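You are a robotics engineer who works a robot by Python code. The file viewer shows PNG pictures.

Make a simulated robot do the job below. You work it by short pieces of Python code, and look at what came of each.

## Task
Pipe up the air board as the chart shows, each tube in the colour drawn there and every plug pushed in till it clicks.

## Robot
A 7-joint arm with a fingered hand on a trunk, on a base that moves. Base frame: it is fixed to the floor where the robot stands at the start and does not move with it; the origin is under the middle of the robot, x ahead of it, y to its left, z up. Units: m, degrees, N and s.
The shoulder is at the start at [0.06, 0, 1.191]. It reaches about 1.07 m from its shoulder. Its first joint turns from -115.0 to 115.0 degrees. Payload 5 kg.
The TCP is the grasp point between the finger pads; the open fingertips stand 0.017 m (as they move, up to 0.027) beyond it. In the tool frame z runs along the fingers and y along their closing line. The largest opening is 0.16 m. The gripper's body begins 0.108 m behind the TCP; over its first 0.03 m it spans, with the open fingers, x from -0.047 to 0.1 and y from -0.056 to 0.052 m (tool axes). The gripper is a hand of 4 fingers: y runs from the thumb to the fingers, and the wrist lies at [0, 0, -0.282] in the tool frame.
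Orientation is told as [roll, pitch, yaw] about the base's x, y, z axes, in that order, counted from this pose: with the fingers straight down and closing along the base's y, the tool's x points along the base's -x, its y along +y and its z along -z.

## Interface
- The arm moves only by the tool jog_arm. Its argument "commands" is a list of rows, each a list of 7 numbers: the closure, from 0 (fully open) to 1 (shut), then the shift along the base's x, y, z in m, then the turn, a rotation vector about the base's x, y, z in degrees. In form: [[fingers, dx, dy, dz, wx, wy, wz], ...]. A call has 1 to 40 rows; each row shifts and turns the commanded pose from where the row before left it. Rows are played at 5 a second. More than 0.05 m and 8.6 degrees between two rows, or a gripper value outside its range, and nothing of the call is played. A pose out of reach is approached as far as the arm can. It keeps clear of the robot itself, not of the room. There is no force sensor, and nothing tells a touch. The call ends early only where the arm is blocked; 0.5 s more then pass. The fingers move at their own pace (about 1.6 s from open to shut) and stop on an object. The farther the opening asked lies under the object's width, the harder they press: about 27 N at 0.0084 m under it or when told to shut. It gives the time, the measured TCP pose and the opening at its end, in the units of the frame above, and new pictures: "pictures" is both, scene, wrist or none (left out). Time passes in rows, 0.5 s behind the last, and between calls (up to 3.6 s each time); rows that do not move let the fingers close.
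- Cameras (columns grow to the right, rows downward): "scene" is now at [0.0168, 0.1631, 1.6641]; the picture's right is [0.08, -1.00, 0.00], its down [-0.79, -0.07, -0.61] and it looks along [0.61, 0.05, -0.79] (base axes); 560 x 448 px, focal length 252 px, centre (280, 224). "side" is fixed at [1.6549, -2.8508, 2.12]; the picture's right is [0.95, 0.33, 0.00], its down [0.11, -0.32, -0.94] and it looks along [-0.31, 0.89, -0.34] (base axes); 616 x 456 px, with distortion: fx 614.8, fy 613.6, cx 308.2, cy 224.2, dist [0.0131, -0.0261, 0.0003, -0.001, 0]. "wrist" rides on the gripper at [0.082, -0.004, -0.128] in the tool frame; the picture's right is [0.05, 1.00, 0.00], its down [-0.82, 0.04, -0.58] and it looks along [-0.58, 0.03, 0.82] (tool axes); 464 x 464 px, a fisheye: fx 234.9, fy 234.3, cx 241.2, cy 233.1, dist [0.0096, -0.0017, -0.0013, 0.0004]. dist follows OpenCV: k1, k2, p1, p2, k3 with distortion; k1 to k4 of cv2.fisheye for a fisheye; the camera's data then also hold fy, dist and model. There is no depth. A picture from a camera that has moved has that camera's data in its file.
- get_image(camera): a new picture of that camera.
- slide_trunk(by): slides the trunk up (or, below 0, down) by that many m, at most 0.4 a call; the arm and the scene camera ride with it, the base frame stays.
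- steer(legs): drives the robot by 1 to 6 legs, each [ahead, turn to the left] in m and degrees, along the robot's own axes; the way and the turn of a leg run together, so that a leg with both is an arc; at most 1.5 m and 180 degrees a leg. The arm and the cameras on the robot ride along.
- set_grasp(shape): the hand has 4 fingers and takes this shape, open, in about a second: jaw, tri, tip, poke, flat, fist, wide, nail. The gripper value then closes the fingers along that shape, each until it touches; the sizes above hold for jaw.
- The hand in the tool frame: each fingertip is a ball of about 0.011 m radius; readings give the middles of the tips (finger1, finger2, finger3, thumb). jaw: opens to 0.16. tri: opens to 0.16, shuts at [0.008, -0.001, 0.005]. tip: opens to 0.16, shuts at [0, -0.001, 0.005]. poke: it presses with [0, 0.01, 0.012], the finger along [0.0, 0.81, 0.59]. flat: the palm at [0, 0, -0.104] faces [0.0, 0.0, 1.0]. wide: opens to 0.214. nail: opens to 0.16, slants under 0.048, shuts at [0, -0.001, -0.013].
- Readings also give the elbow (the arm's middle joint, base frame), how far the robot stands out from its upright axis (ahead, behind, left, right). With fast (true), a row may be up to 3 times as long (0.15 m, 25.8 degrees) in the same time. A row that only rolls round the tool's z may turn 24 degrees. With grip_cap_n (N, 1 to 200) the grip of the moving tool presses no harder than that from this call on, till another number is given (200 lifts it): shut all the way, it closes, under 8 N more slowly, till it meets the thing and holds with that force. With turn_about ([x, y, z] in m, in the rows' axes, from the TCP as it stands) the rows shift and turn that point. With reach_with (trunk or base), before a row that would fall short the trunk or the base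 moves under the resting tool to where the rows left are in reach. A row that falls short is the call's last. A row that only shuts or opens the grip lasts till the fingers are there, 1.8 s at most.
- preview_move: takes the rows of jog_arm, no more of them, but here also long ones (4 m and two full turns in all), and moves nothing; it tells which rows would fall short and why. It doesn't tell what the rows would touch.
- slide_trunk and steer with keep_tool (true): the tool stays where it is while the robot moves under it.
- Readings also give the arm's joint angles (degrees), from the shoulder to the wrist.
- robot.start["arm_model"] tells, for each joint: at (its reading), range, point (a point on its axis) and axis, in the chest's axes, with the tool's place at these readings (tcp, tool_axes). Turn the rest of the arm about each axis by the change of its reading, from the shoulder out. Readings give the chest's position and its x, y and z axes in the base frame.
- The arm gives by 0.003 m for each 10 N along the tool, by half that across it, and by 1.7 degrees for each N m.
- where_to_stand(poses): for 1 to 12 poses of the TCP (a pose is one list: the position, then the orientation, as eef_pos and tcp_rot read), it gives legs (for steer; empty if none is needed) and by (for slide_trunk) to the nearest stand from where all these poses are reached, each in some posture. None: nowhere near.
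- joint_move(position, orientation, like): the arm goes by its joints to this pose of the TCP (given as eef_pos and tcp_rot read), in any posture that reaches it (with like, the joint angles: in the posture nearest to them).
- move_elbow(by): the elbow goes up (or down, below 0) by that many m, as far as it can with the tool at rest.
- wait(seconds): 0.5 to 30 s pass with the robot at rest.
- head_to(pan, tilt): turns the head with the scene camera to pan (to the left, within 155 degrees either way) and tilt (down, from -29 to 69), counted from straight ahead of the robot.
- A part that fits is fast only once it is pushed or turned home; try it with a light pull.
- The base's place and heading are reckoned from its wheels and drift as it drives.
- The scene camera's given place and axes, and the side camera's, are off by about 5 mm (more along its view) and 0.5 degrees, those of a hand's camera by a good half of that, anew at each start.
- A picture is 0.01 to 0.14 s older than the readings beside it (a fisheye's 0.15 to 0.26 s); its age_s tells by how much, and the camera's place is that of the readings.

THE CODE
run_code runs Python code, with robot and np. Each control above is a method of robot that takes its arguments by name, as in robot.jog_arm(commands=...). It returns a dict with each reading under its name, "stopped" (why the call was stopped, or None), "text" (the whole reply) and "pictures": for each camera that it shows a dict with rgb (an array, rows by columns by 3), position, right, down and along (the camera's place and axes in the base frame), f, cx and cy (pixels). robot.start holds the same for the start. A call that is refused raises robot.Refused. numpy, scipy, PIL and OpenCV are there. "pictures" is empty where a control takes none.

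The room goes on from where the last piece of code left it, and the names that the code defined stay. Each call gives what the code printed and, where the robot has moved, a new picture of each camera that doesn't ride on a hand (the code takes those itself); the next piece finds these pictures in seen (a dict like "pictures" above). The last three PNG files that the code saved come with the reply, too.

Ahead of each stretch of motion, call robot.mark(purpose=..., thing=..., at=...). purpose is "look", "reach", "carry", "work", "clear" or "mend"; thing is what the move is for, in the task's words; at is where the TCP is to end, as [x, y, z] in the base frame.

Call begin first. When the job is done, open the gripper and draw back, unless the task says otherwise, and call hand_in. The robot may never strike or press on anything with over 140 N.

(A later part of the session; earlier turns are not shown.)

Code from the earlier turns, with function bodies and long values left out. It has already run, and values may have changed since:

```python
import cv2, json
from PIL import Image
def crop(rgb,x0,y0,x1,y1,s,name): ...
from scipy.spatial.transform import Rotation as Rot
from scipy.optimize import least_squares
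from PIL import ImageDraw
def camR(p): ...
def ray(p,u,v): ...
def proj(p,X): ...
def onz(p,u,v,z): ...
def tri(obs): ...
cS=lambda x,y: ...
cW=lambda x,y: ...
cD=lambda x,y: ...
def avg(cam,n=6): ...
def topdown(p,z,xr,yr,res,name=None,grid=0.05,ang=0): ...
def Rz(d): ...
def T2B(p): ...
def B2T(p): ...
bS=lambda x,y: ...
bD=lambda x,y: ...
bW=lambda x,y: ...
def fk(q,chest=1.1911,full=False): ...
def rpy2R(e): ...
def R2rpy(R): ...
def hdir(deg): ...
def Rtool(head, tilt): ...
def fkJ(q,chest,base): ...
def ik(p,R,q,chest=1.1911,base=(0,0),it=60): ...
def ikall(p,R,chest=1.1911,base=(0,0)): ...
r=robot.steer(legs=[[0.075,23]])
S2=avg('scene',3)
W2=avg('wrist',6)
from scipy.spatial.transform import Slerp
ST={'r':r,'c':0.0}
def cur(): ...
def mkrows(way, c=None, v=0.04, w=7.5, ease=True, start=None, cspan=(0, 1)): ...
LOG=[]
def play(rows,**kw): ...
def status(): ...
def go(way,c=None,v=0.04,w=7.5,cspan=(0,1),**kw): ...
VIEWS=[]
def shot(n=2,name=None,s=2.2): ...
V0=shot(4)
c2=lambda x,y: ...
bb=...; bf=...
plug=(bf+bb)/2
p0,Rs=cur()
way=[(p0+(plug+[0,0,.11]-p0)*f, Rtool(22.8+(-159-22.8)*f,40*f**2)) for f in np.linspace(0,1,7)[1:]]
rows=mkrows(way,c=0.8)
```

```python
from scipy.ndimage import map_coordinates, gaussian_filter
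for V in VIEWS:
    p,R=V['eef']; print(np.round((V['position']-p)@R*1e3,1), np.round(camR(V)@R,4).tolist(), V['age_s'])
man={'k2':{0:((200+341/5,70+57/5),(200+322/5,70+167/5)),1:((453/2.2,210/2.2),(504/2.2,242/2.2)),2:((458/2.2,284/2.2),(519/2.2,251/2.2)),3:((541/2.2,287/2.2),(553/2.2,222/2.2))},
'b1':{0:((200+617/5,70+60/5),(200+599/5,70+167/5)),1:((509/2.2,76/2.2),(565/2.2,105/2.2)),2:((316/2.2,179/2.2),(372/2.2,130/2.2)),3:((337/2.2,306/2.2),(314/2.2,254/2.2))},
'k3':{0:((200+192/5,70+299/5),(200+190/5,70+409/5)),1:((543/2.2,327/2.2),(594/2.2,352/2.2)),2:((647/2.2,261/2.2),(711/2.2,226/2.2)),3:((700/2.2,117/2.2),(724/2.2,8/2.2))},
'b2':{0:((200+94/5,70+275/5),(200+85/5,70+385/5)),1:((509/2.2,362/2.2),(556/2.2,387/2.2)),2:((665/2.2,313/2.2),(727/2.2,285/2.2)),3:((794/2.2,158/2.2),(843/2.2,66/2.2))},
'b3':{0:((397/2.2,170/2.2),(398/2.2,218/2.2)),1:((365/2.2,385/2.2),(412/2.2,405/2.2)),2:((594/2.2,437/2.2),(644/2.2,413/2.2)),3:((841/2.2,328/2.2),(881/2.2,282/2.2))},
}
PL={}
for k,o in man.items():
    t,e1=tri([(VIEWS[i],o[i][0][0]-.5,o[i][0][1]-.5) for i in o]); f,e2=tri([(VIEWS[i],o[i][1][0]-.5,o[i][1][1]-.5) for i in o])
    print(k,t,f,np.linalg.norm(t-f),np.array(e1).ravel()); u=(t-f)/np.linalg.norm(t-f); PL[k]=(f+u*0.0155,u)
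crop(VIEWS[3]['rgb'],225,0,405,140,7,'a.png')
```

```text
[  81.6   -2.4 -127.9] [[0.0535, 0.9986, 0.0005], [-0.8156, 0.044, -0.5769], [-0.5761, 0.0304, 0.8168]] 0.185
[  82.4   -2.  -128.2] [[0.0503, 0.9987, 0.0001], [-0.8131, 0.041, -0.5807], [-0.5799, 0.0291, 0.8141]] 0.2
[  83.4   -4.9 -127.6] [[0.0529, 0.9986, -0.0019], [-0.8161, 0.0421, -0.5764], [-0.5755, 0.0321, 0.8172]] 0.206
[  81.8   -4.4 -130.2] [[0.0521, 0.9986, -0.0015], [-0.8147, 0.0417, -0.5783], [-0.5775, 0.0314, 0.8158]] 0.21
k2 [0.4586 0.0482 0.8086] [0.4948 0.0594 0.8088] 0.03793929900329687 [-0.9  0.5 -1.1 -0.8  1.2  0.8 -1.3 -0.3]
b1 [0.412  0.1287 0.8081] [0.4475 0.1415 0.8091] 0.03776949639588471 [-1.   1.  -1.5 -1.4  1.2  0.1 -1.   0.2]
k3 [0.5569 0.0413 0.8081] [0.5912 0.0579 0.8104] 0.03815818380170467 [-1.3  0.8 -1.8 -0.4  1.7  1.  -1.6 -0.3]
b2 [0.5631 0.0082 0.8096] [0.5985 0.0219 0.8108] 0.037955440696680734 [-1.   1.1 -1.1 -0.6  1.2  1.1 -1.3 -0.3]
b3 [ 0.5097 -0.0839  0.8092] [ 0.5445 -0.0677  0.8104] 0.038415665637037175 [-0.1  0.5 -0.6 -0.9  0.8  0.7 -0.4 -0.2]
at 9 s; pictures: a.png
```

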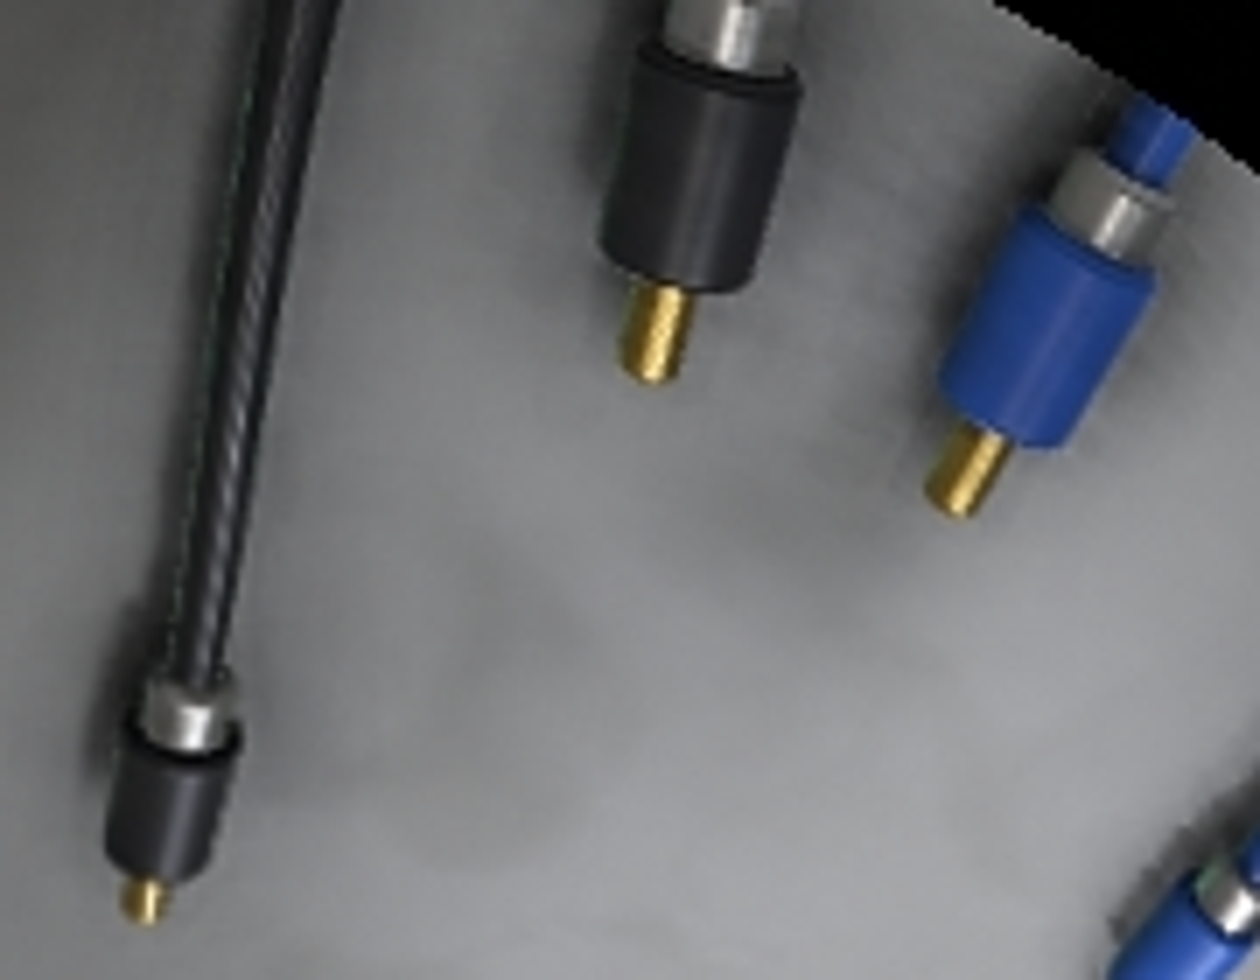

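```python
DIM=dict(rt=0.0025,lt=0.013,rb=0.007,lb=0.021,rf=0.0048,lf=0.0065)
def cyls(D):
    h=D['lb']/2
    return [(h,h+D['lt']-0.001,D['rt']),(-h,h,D['rb']),(-h-D['lf'],-h,D['rf']),(-h-D['lf']-0.03,-h-D['lf'],0.003)]
def hitcyl(o,d,C,u,s0,s1,r):
    # nearest hit distance of rays o+t d with finite cylinder
    oc=o-C; ou=oc@u; du=d@u; op=oc-ou*u; dp=d-du[:,None]*u
    a=(dp*dp).sum(1); b=dp@op; c=op@op-r*r; disc=b*b-a*c; ok=disc>0; sq=np.sqrt(np.maximum(disc,0))
    t0=(-b-sq)/a; t1=(-b+sq)/a; ta=(s0-ou)/du; tb=(s1-ou)/du
    lo=np.maximum(t0,np.minimum(ta,tb)); hi=np.minimum(t1,np.maximum(ta,tb))
    return np.where(ok&(lo<hi)&(lo>0),lo,np.inf)
def hitsph(o,d,c,r):
    oc=o-c; b=d@oc; disc=b*b-(oc@oc-r*r); return np.where(disc>0,-b-np.sqrt(np.maximum(disc,0)),np.inf)
def samples():
    L=[]
    for k,n in ((0,5),(1,8),(2,2)):
        for sg in (-1,1):
            for f in (np.arange(n)+.5)/n: L.append((k,0,sg,f))
    for k,e,n in ((0,1,10),(1,0,24),(1,1,24),(2,0,14),(2,1,14)):
        for f in (np.arange(n)+.5)/n: L.append((k,1,e,f))
    return np.array(L)
SM=samples()
def edgepts(o,C,u,D,sm=SM,eps=0):
    cy=np.array(cyls(D))[sm[:,0].astype(int)]; s0,s1,r=cy.T
    w=o-C; w=w-(w@u)*u; dist=np.linalg.norm(w); e1=w/dist; e2=np.cross(u,e1)
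    sil=sm[:,1]==0; f=sm[:,3]+eps
    ang=np.where(sil,sm[:,2]*np.arccos(np.minimum(r/dist,1)),2*np.pi*f); s=np.where(sil,s0+(s1-s0)*f,np.where(sm[:,2]==0,s0,s1))
    return C+s[:,None]*u+r[:,None]*(np.cos(ang)[:,None]*e1+np.sin(ang)[:,None]*e2)
def visible(o,X,C,u,D,balls=()):
    d=X-o; t=np.linalg.norm(d,axis=1); d=d/t[:,None]; v=np.ones(len(X),bool)
    for s0,s1,r in cyls(D): v&=hitcyl(o,d,C,u,s0+5e-5,s1-5e-5,r-5e-5)>t-1e-4
    for c,r in balls: v&=hitsph(o,d,c,r)>t
    return v
def findedges(V,cam,C,u,D,rng=2.5,balls=(),thr=6):
    o=cam['position']; X=edgepts(o,C,u,D); vis=visible(o,X,C,u,D,balls); uv=proj(cam,X); tg=proj(cam,edgepts(o,C,u,D,eps=.003))-uv
    tg/=np.linalg.norm(tg,axis=1)[:,None]+1e-12; n=np.c_[-tg[:,1],tg[:,0]]
    ts=np.arange(-rng-.5,rng+.51,.25); P=uv[:,None]+ts[None,:,None]*n[:,None]
    if 'f32' not in V: V['f32']=V['rgb'].astype(np.float32)
    prof=np.stack([cv2.remap(V['f32'],(P[...,0]+k*tg[:,:1]).astype(np.float32),(P[...,1]+k*tg[:,1:]).astype(np.float32),cv2.INTER_CUBIC) for k in (-.6,0,.6)]).mean(0)
    g=np.linalg.norm(prof[:,4:]-prof[:,:-4],axis=2); tc=ts[2:-2]; gw=g*np.exp(-0.5*(tc/rng)**2)
    j=gw.argmax(1); ok=vis&(j>0)&(j<len(tc)-1); j=np.clip(j,1,len(tc)-2); I=np.arange(len(j))
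    a,b,c=g[I,j-1],g[I,j],g[I,j+1]; off=tc[j]+.25*np.clip(.5*(a-c)/np.minimum(a-2*b+c,-1e-6),-1,1)
    ok&=(b>thr)&(np.hypot(uv[:,0]-241,uv[:,1]-233)<262)&(uv.min(1)>3)&(uv.max(1)<460)
    return dict(sm=SM[ok],n=n[ok],uv=(uv+off[:,None]*n)[ok],w=np.minimum(b[ok]/30,1))
def eres(cam,C,u,D,E): return ((proj(cam,edgepts(cam['position'],C,u,D,E['sm']))-E['uv'])*E['n']).sum(1)*E['w']
def camfix(V,m,dv=None):
    # m: mount correction in camera axes (mm, deg); dv: this view's noise
    Rc=camR(V); pos=V['position']+m[:3]@Rc*1e-3; Rc=Rot.from_rotvec(np.radians(m[3:6])).as_matrix()@Rc
    if dv is not None: pos=pos+dv[:3]*1e-3; Rc=Rot.from_rotvec(np.radians(dv[3:6])).as_matrix()@Rc
    c={k:V[k] for k in ('f','fy','cx','cy','dist','model')}; c.update(position=pos,right=Rc[0],down=Rc[1],along=Rc[2]); c['cx']-=.5; c['cy']-=.5; c['rgb']=V['rgb']; return c
def udir(h,e): return np.array([np.cos(np.radians(e))*np.cos(np.radians(h)),np.cos(np.radians(e))*np.sin(np.radians(h)),np.sin(np.radians(e))])
def overlay(V,cam,items,box=None,s=8,name=None,pts=(),half=32):
    if box is None:
        c=proj(cam,items[0][0]); box=(int(c[0])-half,int(c[1])-half,int(c[0])+half,int(c[1])+half)
    I=Image.fromarray(V['rgb']).crop(box).resize(((box[2]-box[0])*s,(box[3]-box[1])*s),Image.BICUBIC); d=ImageDraw.Draw(I)
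    for C,u in items:
        X=edgepts(cam['position'],C,u,DIM); v=visible(cam['position'],X,C,u,DIM)
        for q in (proj(cam,X[v])-box[:2]+.5)*s: d.ellipse([q[0]-1.2,q[1]-1.2,q[0]+1.2,q[1]+1.2],fill=(0,255,0))
    for X in pts:
        q=(proj(cam,X)-box[:2]+.5)*s; d.line([q[0]-5,q[1],q[0]+5,q[1]],fill=(255,0,255)); d.line([q[0],q[1]-5,q[0],q[1]+5],fill=(255,0,255))
    if name: I.save(name)
    return I
def montage(ims,name,cols):
    w=max(i.width for i in ims); h=max(i.height for i in ims); M=Image.new('RGB',(w*cols,h*((len(ims)+cols-1)//cols)))
    for k,i in enumerate(ims): M.paste(i,((k%cols)*w,(k//cols)*h))
    M.save(name)
keys=list(PL); dk=list(DIM)
x=np.r_[np.zeros(6),np.zeros(24),[DIM[k]*1e3 for k in dk],np.concatenate([np.r_[PL[k][0]*1e3,np.degrees(np.arctan2(PL[k][1][1],PL[k][1][0])),0] for k in keys])]
def unpack(x):
    cams=[camfix(VIEWS[i],x[:6],x[6+6*i:12+6*i]) for i in range(4)]; D=dict(zip(dk,x[30:36]*1e-3))
    pl=[(x[36+5*j:39+5*j]*1e-3,udir(*x[39+5*j:41+5*j])) for j in range(len(keys))]; return cams,D,pl
def prior(x): return np.r_[x[:3]/3,x[3:6]/.3,(x[6:30].reshape(4,6)/[.7,.7,.7,.12,.12,.12]).ravel(),(x[38::5]-x[38::5].mean())/.3]
def res0(x):
    cams,D,pl=unpack(x); R=[prior(x),(x[30:36]-[DIM[k]*1e3 for k in dk])*10]
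    for j,k in enumerate(keys):
        for i in range(4): R.append((proj(cams[i],np.array([pl[j][0]+pl[j][1]*.0235,pl[j][0]-pl[j][1]*.0138]))-(np.array(man[k][i])-.5)).ravel()/.7)
    return np.concatenate(R)
x=least_squares(res0,x).x; print(x[:6])
for it,rng in enumerate((2.5,1.5,1.25)):
    cams,D,pl=unpack(x); EE=[(i,j,findedges(VIEWS[i],cams[i],*pl[j],D,rng)) for i in range(4) for j in range(len(keys))]
    def res(x):
        cams,D,pl=unpack(x); e=np.concatenate([eres(cams[i],*pl[j],D,E) for i,j,E in EE])/.5
        return np.r_[prior(x),e/(1+e*e)**.25]
    s=least_squares(res,x,max_nfev=15); x=s.x; print(np.round(x[:6],2),np.round(x[30:36],2),np.std(s.fun))
print(np.round(x[6:30].reshape(4,6),2)); print(np.round(x[36:].reshape(-1,5),1))
cams,D,pl=unpack(x); DIM=D; MOUNT=x[:6].copy()
montage([overlay(VIEWS[i],cams[i],[pl[j]],s=6,half=25) for j in (0,2,3) for i in range(4)],'a.png',4)
```

```text
[-2.0228 -1.2304  0.937  -0.0423 -0.0327 -0.1331]
[-2.27 -1.04 -0.16 -0.09 -0.   -0.12] [ 1.11 13.84  6.69 21.54  4.49  7.18] 0.8417305062445125
[-2.22 -0.51  0.18 -0.18  0.04 -0.16] [ 0.9  13.89  6.68 21.61  4.64  7.51] 0.6713019409763046
[-2.23 -0.6   0.24 -0.18  0.04 -0.17] [ 0.88 13.98  6.69 21.59  4.62  7.68] 0.6281682338030381
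[[ 0.47  0.18 -0.45  0.1   0.05 -0.06]
 [-0.85 -0.15  0.4  -0.12  0.07  0.08]
 [ 0.73 -0.07  0.49  0.06 -0.06 -0.09]
 [-0.35  0.04 -0.45 -0.07 -0.06  0.05]]
[[ 480.4   55.5  806.5 -163.2    0.8]
 [ 433.7  137.3  806.5 -160.4    0. ]
 [ 577.8   51.7  806.3 -154.3   -1.9]
 [ 584.7   15.3  806.4 -159.8    1.6]
 [ 530.8  -76.   806.6 -158.1    1.4]]
at 9 s; pictures: a.png
```

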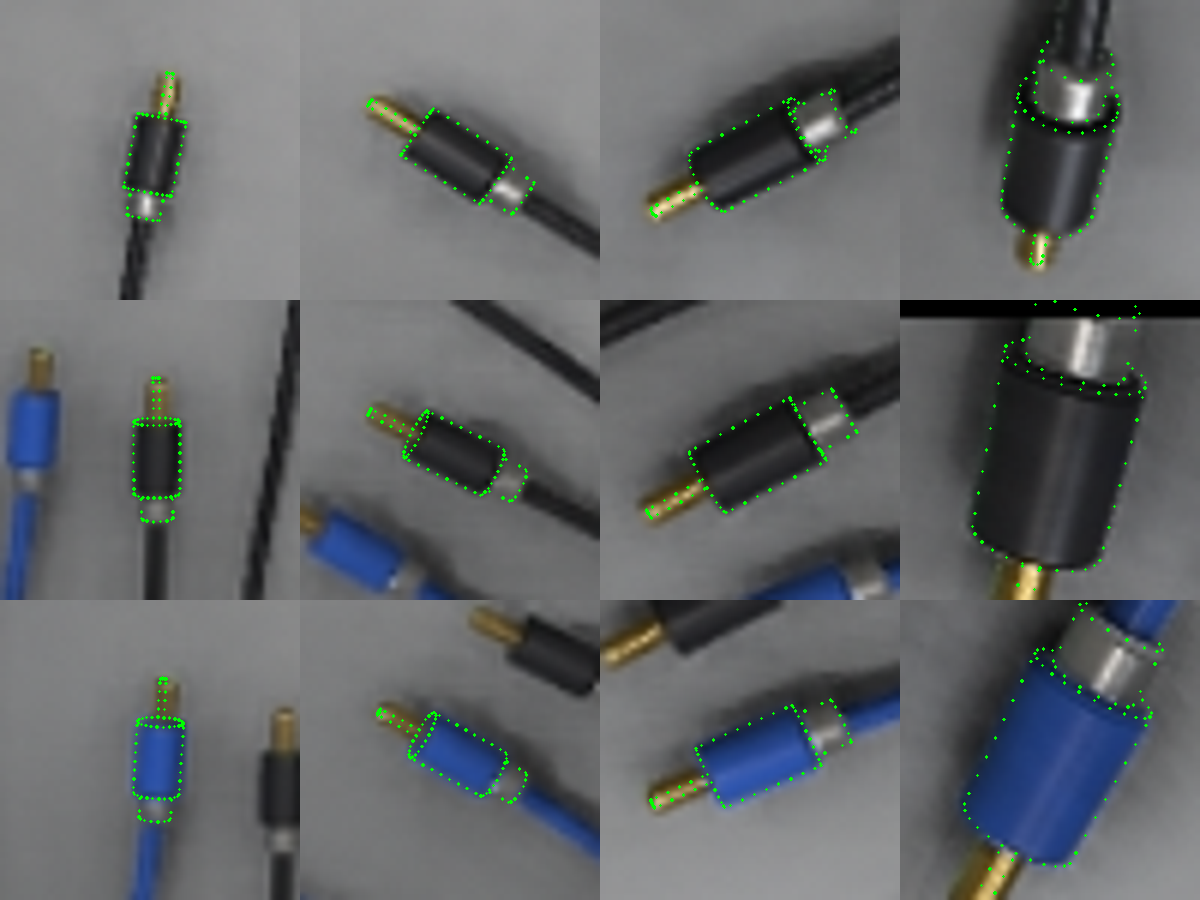

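```python
DIM=dict(rt=0.0026,lt=0.0135,rb=0.0068,lb=0.0217,rf=0.0047,lf=0.0072)
# camera in tool frame (mean of readings + mount correction)
def camtool():
    Ps=[];Rs=[]
    for V in VIEWS:
        c=camfix(V,MOUNT); p,R=V['eef']; Ps.append((c['position']-p)@R); Rs.append(camR(c)@R)
    Rc=Rot.from_matrix(Rs).mean().as_matrix(); c=dict(c); c.update(position=np.mean(Ps,0),right=Rc[0],down=Rc[1],along=Rc[2]); return c
CT=camtool(); print(CT['position'],camR(CT))
def drawballs(V,box=(70,170,400,330),s=4,name='a.png',extra=()):
    I=Image.fromarray(V['rgb']).crop(box).resize(((box[2]-box[0])*s,(box[3]-box[1])*s),Image.BICUBIC); d=ImageDraw.Draw(I)
    for c,r in [(t,0.011) for t in V['tips']]+list(extra):
        w=c-CT['position']; w/=np.linalg.norm(w); e1=np.cross(w,[0,1,0]); e1/=np.linalg.norm(e1); e2=np.cross(w,e1)
        for a in np.linspace(0,2*np.pi,40):
            q=(proj(CT,c+r*(np.cos(a)*e1+np.sin(a)*e2))-box[:2]+.5)*s; d.ellipse([q[0]-1,q[1]-1,q[0]+1,q[1]+1],fill=(0,255,0))
    I.save(name)
drawballs(VIEWS[3],name='a.png'); drawballs(VIEWS[2],name='b.png')
def onx(u,v,x):
    d=ray(CT,u,v); return CT['position']+d*(x-CT['position'][0])/d[0]
for nm,(u,v),x in (('thumb dip',(388,482),.013),('thumb pip',(250,558),.015),('f2 dip',(682,489),.012),('f2 pip',(789,581),.014),('f1 dip',(937,442),.042),('f1 pip',(938,503),.044)):
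    print(nm,onx(u/2.2-.5,v/2.2-.5,x))
```

```text
[ 0.0825 -0.0057 -0.1279] [[ 0.0494  0.9988 -0.0018]
 [-0.8168  0.0394 -0.5755]
 [-0.5747  0.0299  0.8178]]
thumb dip [ 0.013  -0.0387 -0.0178]
thumb pip [ 0.015  -0.0618 -0.0526]
f2 dip [ 0.012   0.0389 -0.0136]
f2 pip [ 0.014   0.0543 -0.0525]
f1 dip [ 0.042   0.103  -0.0307]
f1 pip [ 0.044   0.0725 -0.0647]
at 9 s; pictures: a.png, b.png
```

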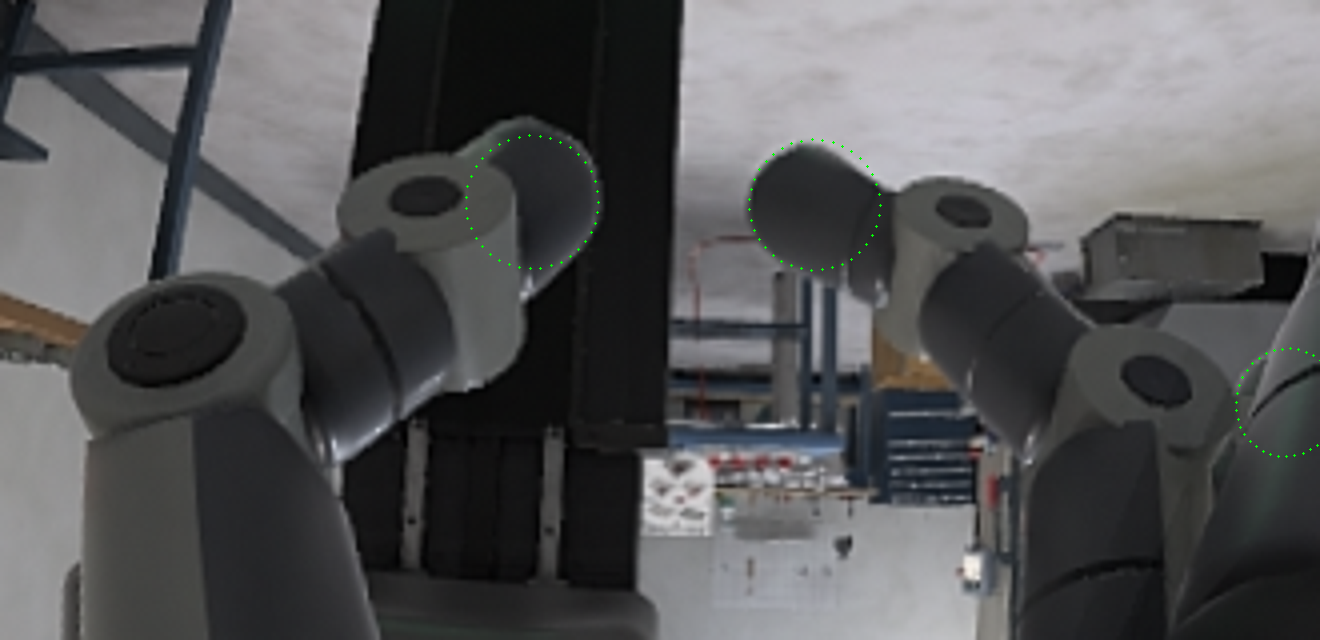

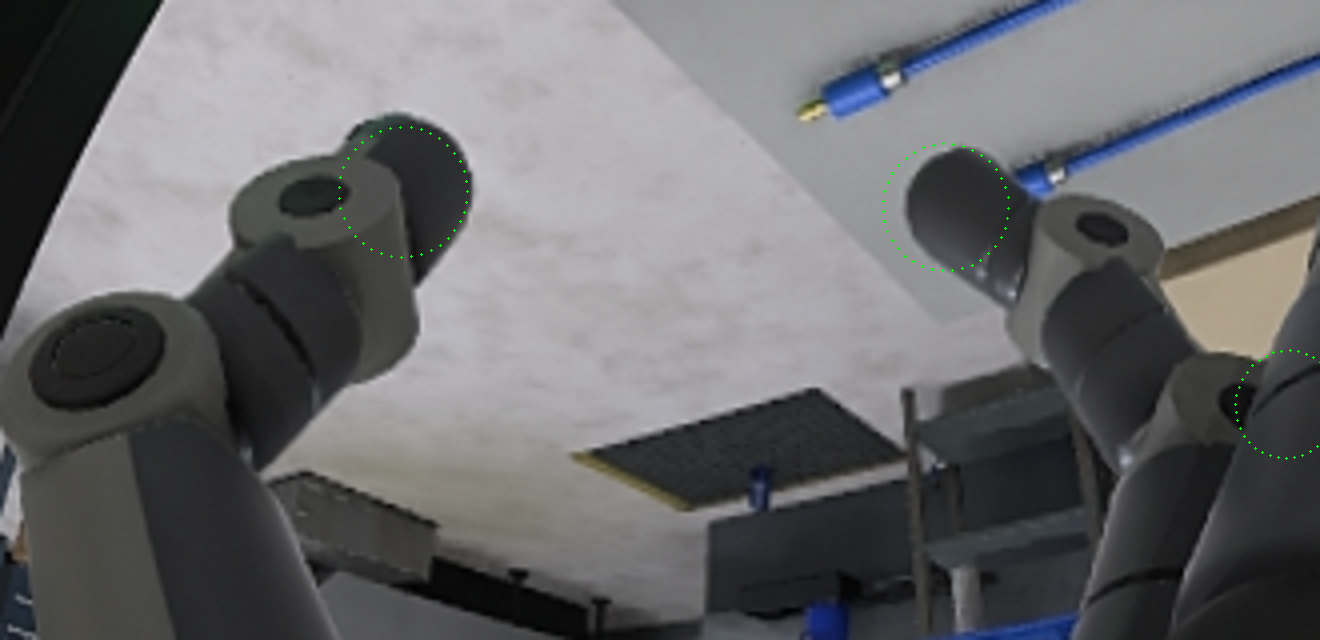

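```python
ZT=0.7997
def findedges(V,cam,C,u,D,rng=2.5,balls=(),thr=6):
    o=cam['position']; X=edgepts(o,C,u,D); vis=visible(o,X,C,u,D,balls); uv=proj(cam,X); tg=proj(cam,edgepts(o,C,u,D,eps=.003))-uv
    tg/=np.linalg.norm(tg,axis=1)[:,None]+1e-12; n=np.c_[-tg[:,1],tg[:,0]]
    ts=np.arange(-rng-.5,rng+.51,.25); P=uv[:,None]+ts[None,:,None]*n[:,None]
    if 'f32' not in V: V['f32']=V['rgb'].astype(np.float32)
    prof=np.stack([cv2.remap(V['f32'],(P[...,0]+k*tg[:,:1]).astype(np.float32),(P[...,1]+k*tg[:,1:]).astype(np.float32),cv2.INTER_CUBIC) for k in (-.6,0,.6)]).mean(0)
    g=np.linalg.norm(prof[:,4:]-prof[:,:-4],axis=2)
    ch=np.clip((prof[...,0]-prof[...,2])/(prof.sum(2)+20),0,.2)*400; pin=SM[:,0]==0; g[pin]=np.abs(ch[pin,4:]-ch[pin,:-4])
    tc=ts[2:-2]; gw=g*np.exp(-0.5*(tc/rng)**2)
    j=gw.argmax(1); ok=vis&(j>0)&(j<len(tc)-1); j=np.clip(j,1,len(tc)-2); I=np.arange(len(j))
    a,b,c=g[I,j-1],g[I,j],g[I,j+1]; off=tc[j]+.25*np.clip(.5*(a-c)/np.minimum(a-2*b+c,-1e-6),-1,1)
    ok&=(b>thr)&(np.hypot(uv[:,0]-241,uv[:,1]-233)<262)&(uv.min(1)>3)&(uv.max(1)<460)
    return dict(sm=SM[ok],n=n[ok],uv=(uv+off[:,None]*n)[ok],w=np.minimum(b[ok]/30,1))
def perp(u):
    e1=np.cross(u,[0,0,1.]) if abs(u[2])<.9 else np.cross(u,[0,1.,0]); e1/=np.linalg.norm(e1); return e1,np.cross(u,e1)
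def fitplug(obs,C,u,pri=None,rngs=(4,2.5,1.5,1.25)):
    # obs: list of (V,cam,balls)
    for rng in rngs:
        EE=[(cam,findedges(V,cam,C,u,DIM,rng,balls)) for V,cam,balls in obs]; e1,e2=perp(u)
        def up(x):
            v=u+np.radians(x[3])*e1+np.radians(x[4])*e2; return C+x[:3]*1e-3,v/np.linalg.norm(v)
        def res(x):
            c,v=up(x); e=np.concatenate([eres(cam,c,v,DIM,E) for cam,E in EE])/.6
            return np.r_[e/(1+e*e)**.25,x*.02,pri(c,v) if pri else []]
        s=least_squares(res,np.zeros(5)); C,u=up(s.x)
    sd=np.sqrt(np.diag(np.linalg.inv(s.jac.T@s.jac)))
    return C,u,sd,np.std(s.fun),len(s.fun)
def grasp_pose(C,u,tilt=37,roll=2.0,back=0.002,zs=ZT,press=0.0005,y0=-0.002):
    head=np.degrees(np.arctan2(u[1],u[0])); R=Rtool(head,tilt); ph=hdir(head)
    sg=np.sign(np.cross(ph,R[:,1])[2]); R=Rot.from_rotvec(ph*np.radians(roll)*sg).as_matrix()@R
    Q=C-ph*back; p=Q-R@[0,y0,0.0045]
    p[2]=zs-press+0.013-(R@[0,-0.022,0.0035])[2]
    return p,R
Ck,uk=pl[0]
pg,Rg=grasp_pose(Ck,uk); print(pg,R2rpy(Rg),[np.round((pg+Rg@t)[2]-ZT,4) for t in VIEWS[-1]['tips']])
go([(pg+[0,0,0.025],Rg)],v=0.025)
V=shot(3,'a.png'); cam=camfix(V,MOUNT)
C,u,sd,rms,n=fitplug([(V,cam,())],Ck,uk,pri=lambda c,v:[(c[2]-0.8065)/.001,v[2]/.02]); print(C,u,sd,rms,n,Ck,uk)
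print('tool frame',(C-V['eef'][0])@V['eef'][1], (V['position']-V['eef'][0])@V['eef'][1],V['tips'])
overlay(V,cam,[(C,u)],name='b.png')
```

```text
[0.4854 0.055  0.8158] [   2.5037  -36.9737 -164.7541] [np.float64(0.0108), np.float64(0.013), np.float64(0.0485), np.float64(0.0134)]
t 10.5 tcp [0.4852 0.0546 0.8393] T [ 0.468  -0.1393  0.8393] rot [2.4, -37.1, -164.6] open 0.0318 | meas-cmd mm [-0.2 -0.4 -1.5] deg [0.05 0.14 0.09] q [-5.7, 54.3, -25.3, 105.1, -6.2, 73.1, 48.8]
[0.4809 0.0563 0.8058] [-0.9568 -0.2904 -0.0166] [1.138  0.3984 0.6453 0.41   0.5631] 0.5234070005961464 79 [0.4804 0.0555 0.8065] [-0.9575 -0.2882  0.0134]
tool frame [ 0.0172 -0.004   0.0289] [ 0.0826 -0.0051 -0.1289] [[ 0.0298  0.1226 -0.0128]
 [-0.0001  0.0256  0.0058]
 [-0.0303  0.1243 -0.0153]
 [ 0.0002 -0.0286  0.0038]]
at 10 s; pictures: scene, side, a.png, b.png
```

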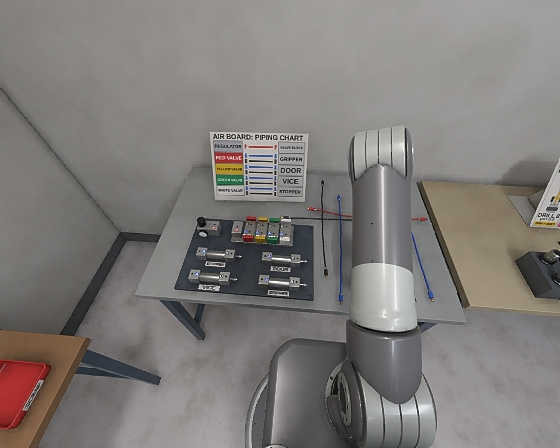

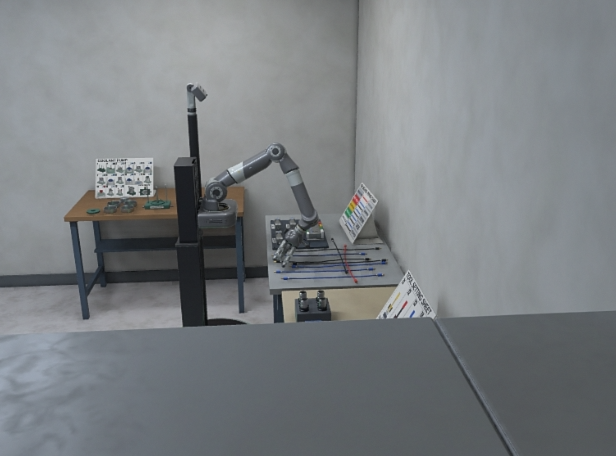

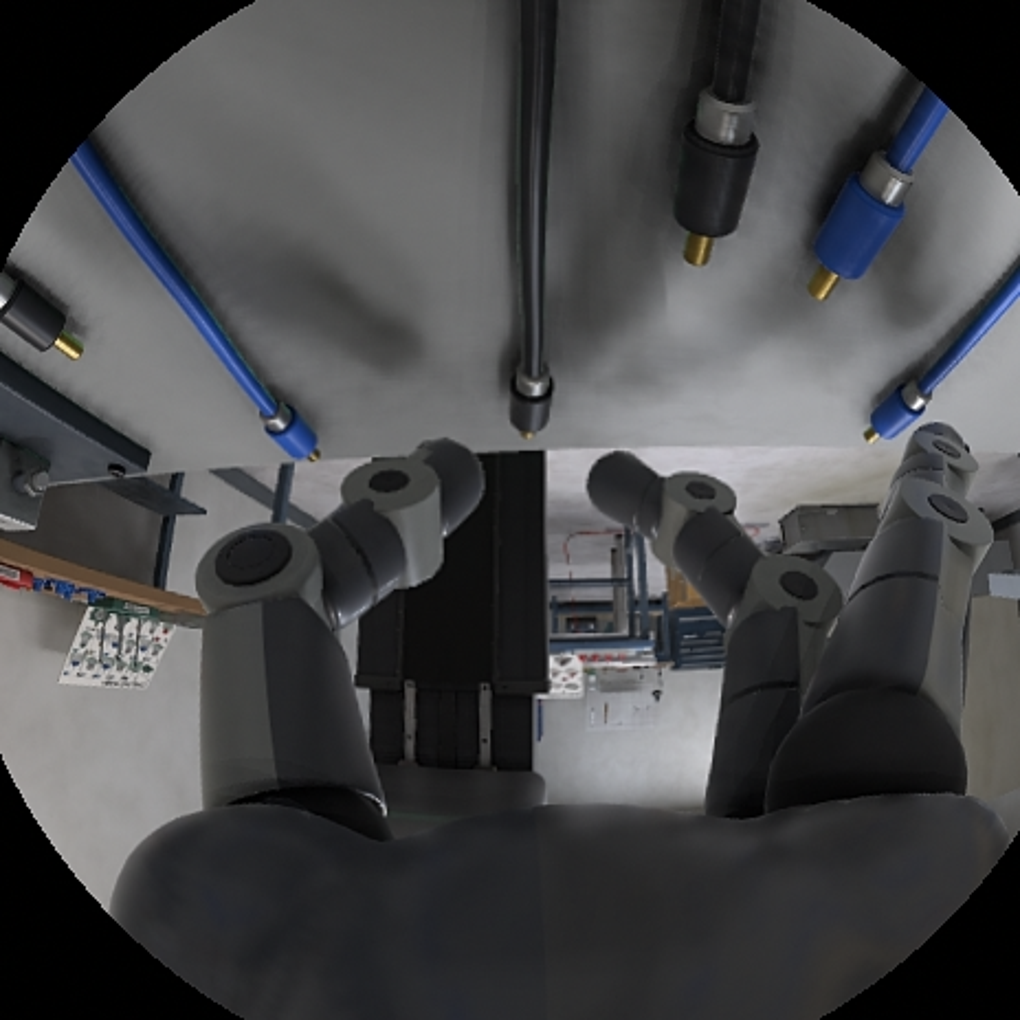

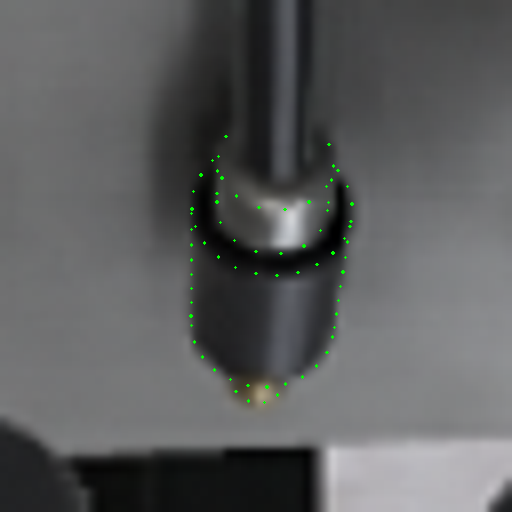

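```python
pg,Rg=grasp_pose((C+Ck)/2,uk); pg[2]+=0.001
go([(pg,Rg)],v=0.010)
V=shot(2); 
r=play([[1.0,0,0,0,0,0,0]]); status(); print(r['fingertips'])
V2=shot(3,'a.png')
box=(170,165,310,275)
montage([Image.fromarray(v['rgb']).crop(box).resize((700,550),Image.BICUBIC) for v in (V,V2)],'b.png',2)
```

```text
t 11.7 tcp [0.4858 0.055  0.8208] T [ 0.4687 -0.1392  0.8208] rot [1.7, -37.1, -164.0] open 0.0323 | meas-cmd mm [ 0.1 -0.5  4. ] deg [0.58 0.29 0.27] q [-4.7, 56.9, -24.3, 103.8, -4.8, 71.6, 48.7]
t 13.8 tcp [0.4846 0.0546 0.8211] T [ 0.4674 -0.1391  0.8211] rot [2.2, -37.0, -164.5] open 0.004 | meas-cmd mm [-1.1 -0.9  4.3] deg [0.23 0.09 0.07] q [-5.0, 56.7, -24.5, 103.9, -4.9, 71.5, 49.0]
[[0.0301, 0.112, -0.0042], [0.0001, 0.0034, 0.0038], [-0.0293, 0.114, -0.0061], [-0.0002, -0.0134, 0.0005]]
at 15 s; pictures: scene, side, a.png, b.png
```

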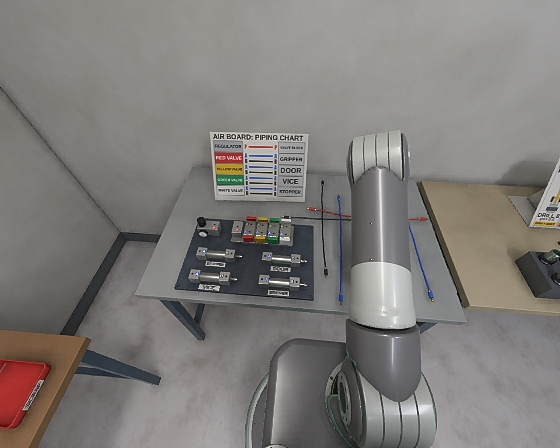

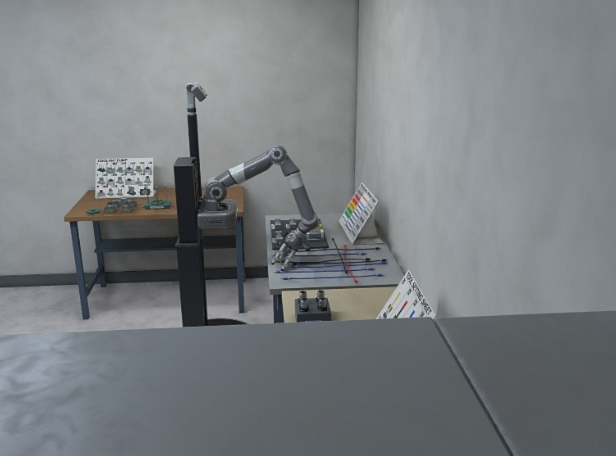

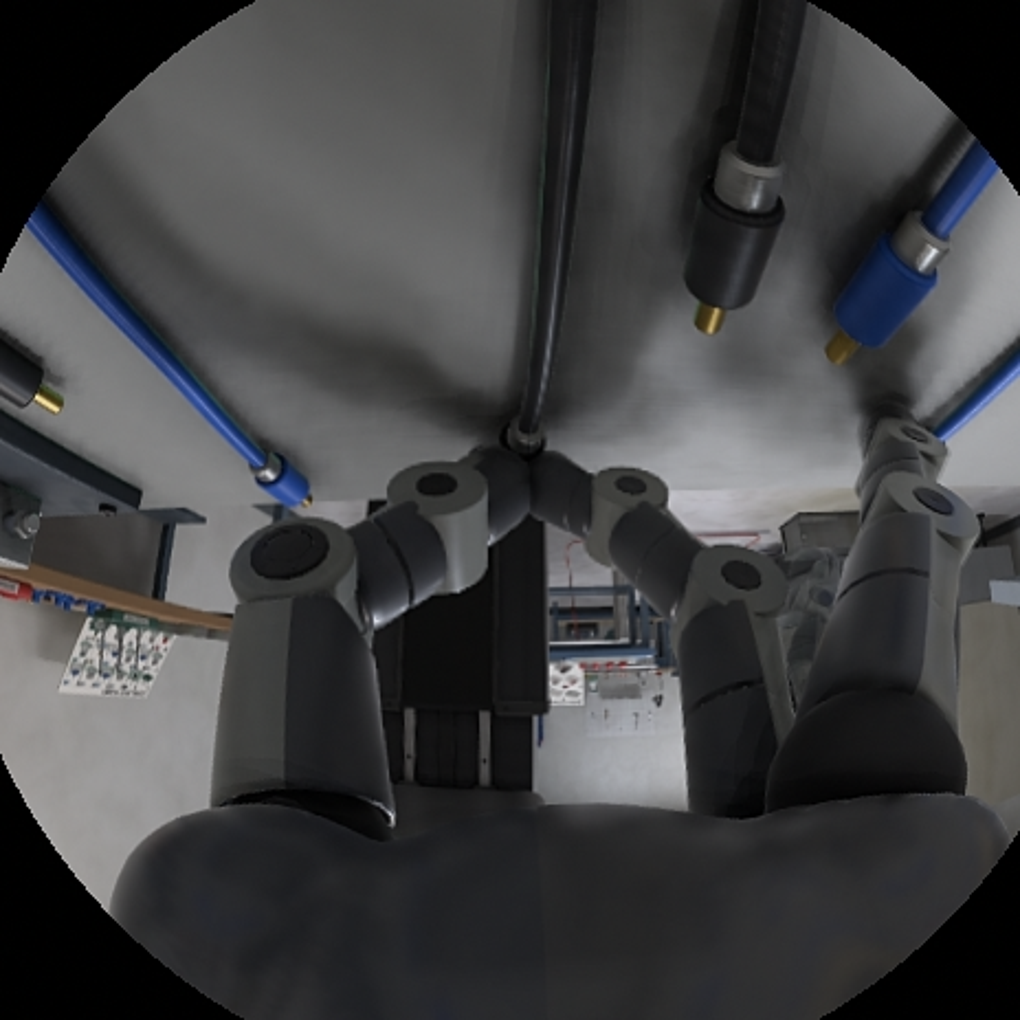

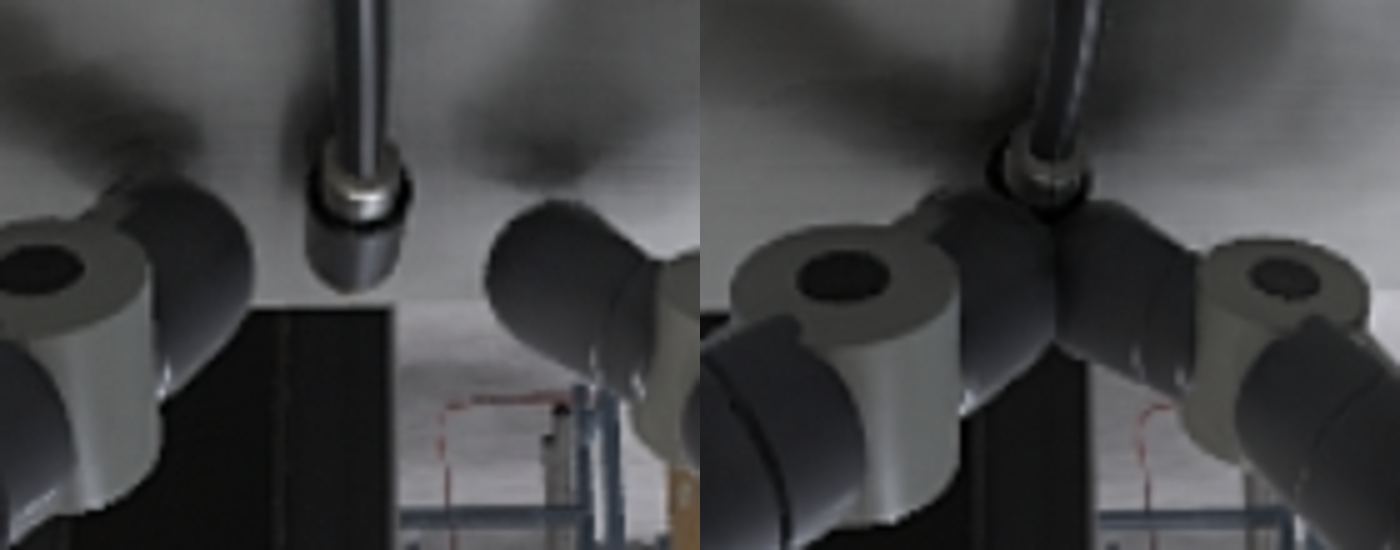

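```python
def enh(rgb,box,s,g=0.55):
    a=(255*(rgb[box[1]:box[3],box[0]:box[2]]/255.)**g); lo,hi=np.percentile(a,[0.5,99.5]); a=np.clip((a-lo)/(hi-lo)*255,0,255).astype(np.uint8)
    return Image.fromarray(a).resize((a.shape[1]*s,a.shape[0]*s),Image.BICUBIC)
V3=shot(8)
box=(170,180,300,260)
montage([enh(v['rgb'],box,10) for v in (V,V3)],'a.png',1)
montage([enh(VIEWS[0]['rgb'],(80,190,140,250),10),enh(VIEWS[1]['rgb'],(100,190,160,250),10),enh(VIEWS[2]['rgb'],(135,190,195,250),10),enh(VIEWS[2]['rgb'],(290,195,350,255),10)],'b.png',2)
montage([enh(v['rgb'],(380,170,450,240),9) for v in (V,V3)],'c.png',2)
for v in (V,V3):
    cam=camfix(v,MOUNT); print(cam['position'],v['eef'][0],v['tips'].tolist())
    for j in (1,2,3):
        c,u,sd,rms,n=fitplug([(v,cam,())],*pl[j]); print(keys[j],np.round((c-pl[j][0])*1e3,1),np.round(sd,2),rms)
```

```text
[0.6206 0.1035 0.8715] [0.4858 0.055  0.8208] [[0.0298, 0.1226, -0.0128], [-0.0001, 0.0256, 0.0058], [-0.0303, 0.1243, -0.0153], [0.0006, -0.0267, 0.0032]]
b1 [-0.4 -0.5  0.3] [2.41 0.39 0.79 0.74 0.62] 0.5334898610095674
k3 [1.3 1.6 1.5] [0.31 0.34 0.4  0.29 0.54] 0.4642215920354489
b2 [ 0.1 -0.4 -0.5] [0.32 0.69 0.49 0.59 0.57] 0.529535742716721
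[0.6188 0.1043 0.8739] [0.4846 0.0546 0.8211] [[0.0301, 0.112, -0.0042], [0.0001, 0.0034, 0.0038], [-0.0293, 0.114, -0.0061], [-0.0002, -0.0134, 0.0005]]
b1 [-3.  -0.1 -0.1] [2.46 0.38 0.84 0.72 0.59] 0.48130052316692606
k3 [-1.3  0.8  0.4] [0.36 0.41 0.48 0.38 0.65] 0.5354543764602626
b2 [-0.3  2.7  1.8] [0.38 0.83 0.6  0.71 0.65] 0.5074695557521556
at 15 s; pictures: a.png, b.png, c.png
```

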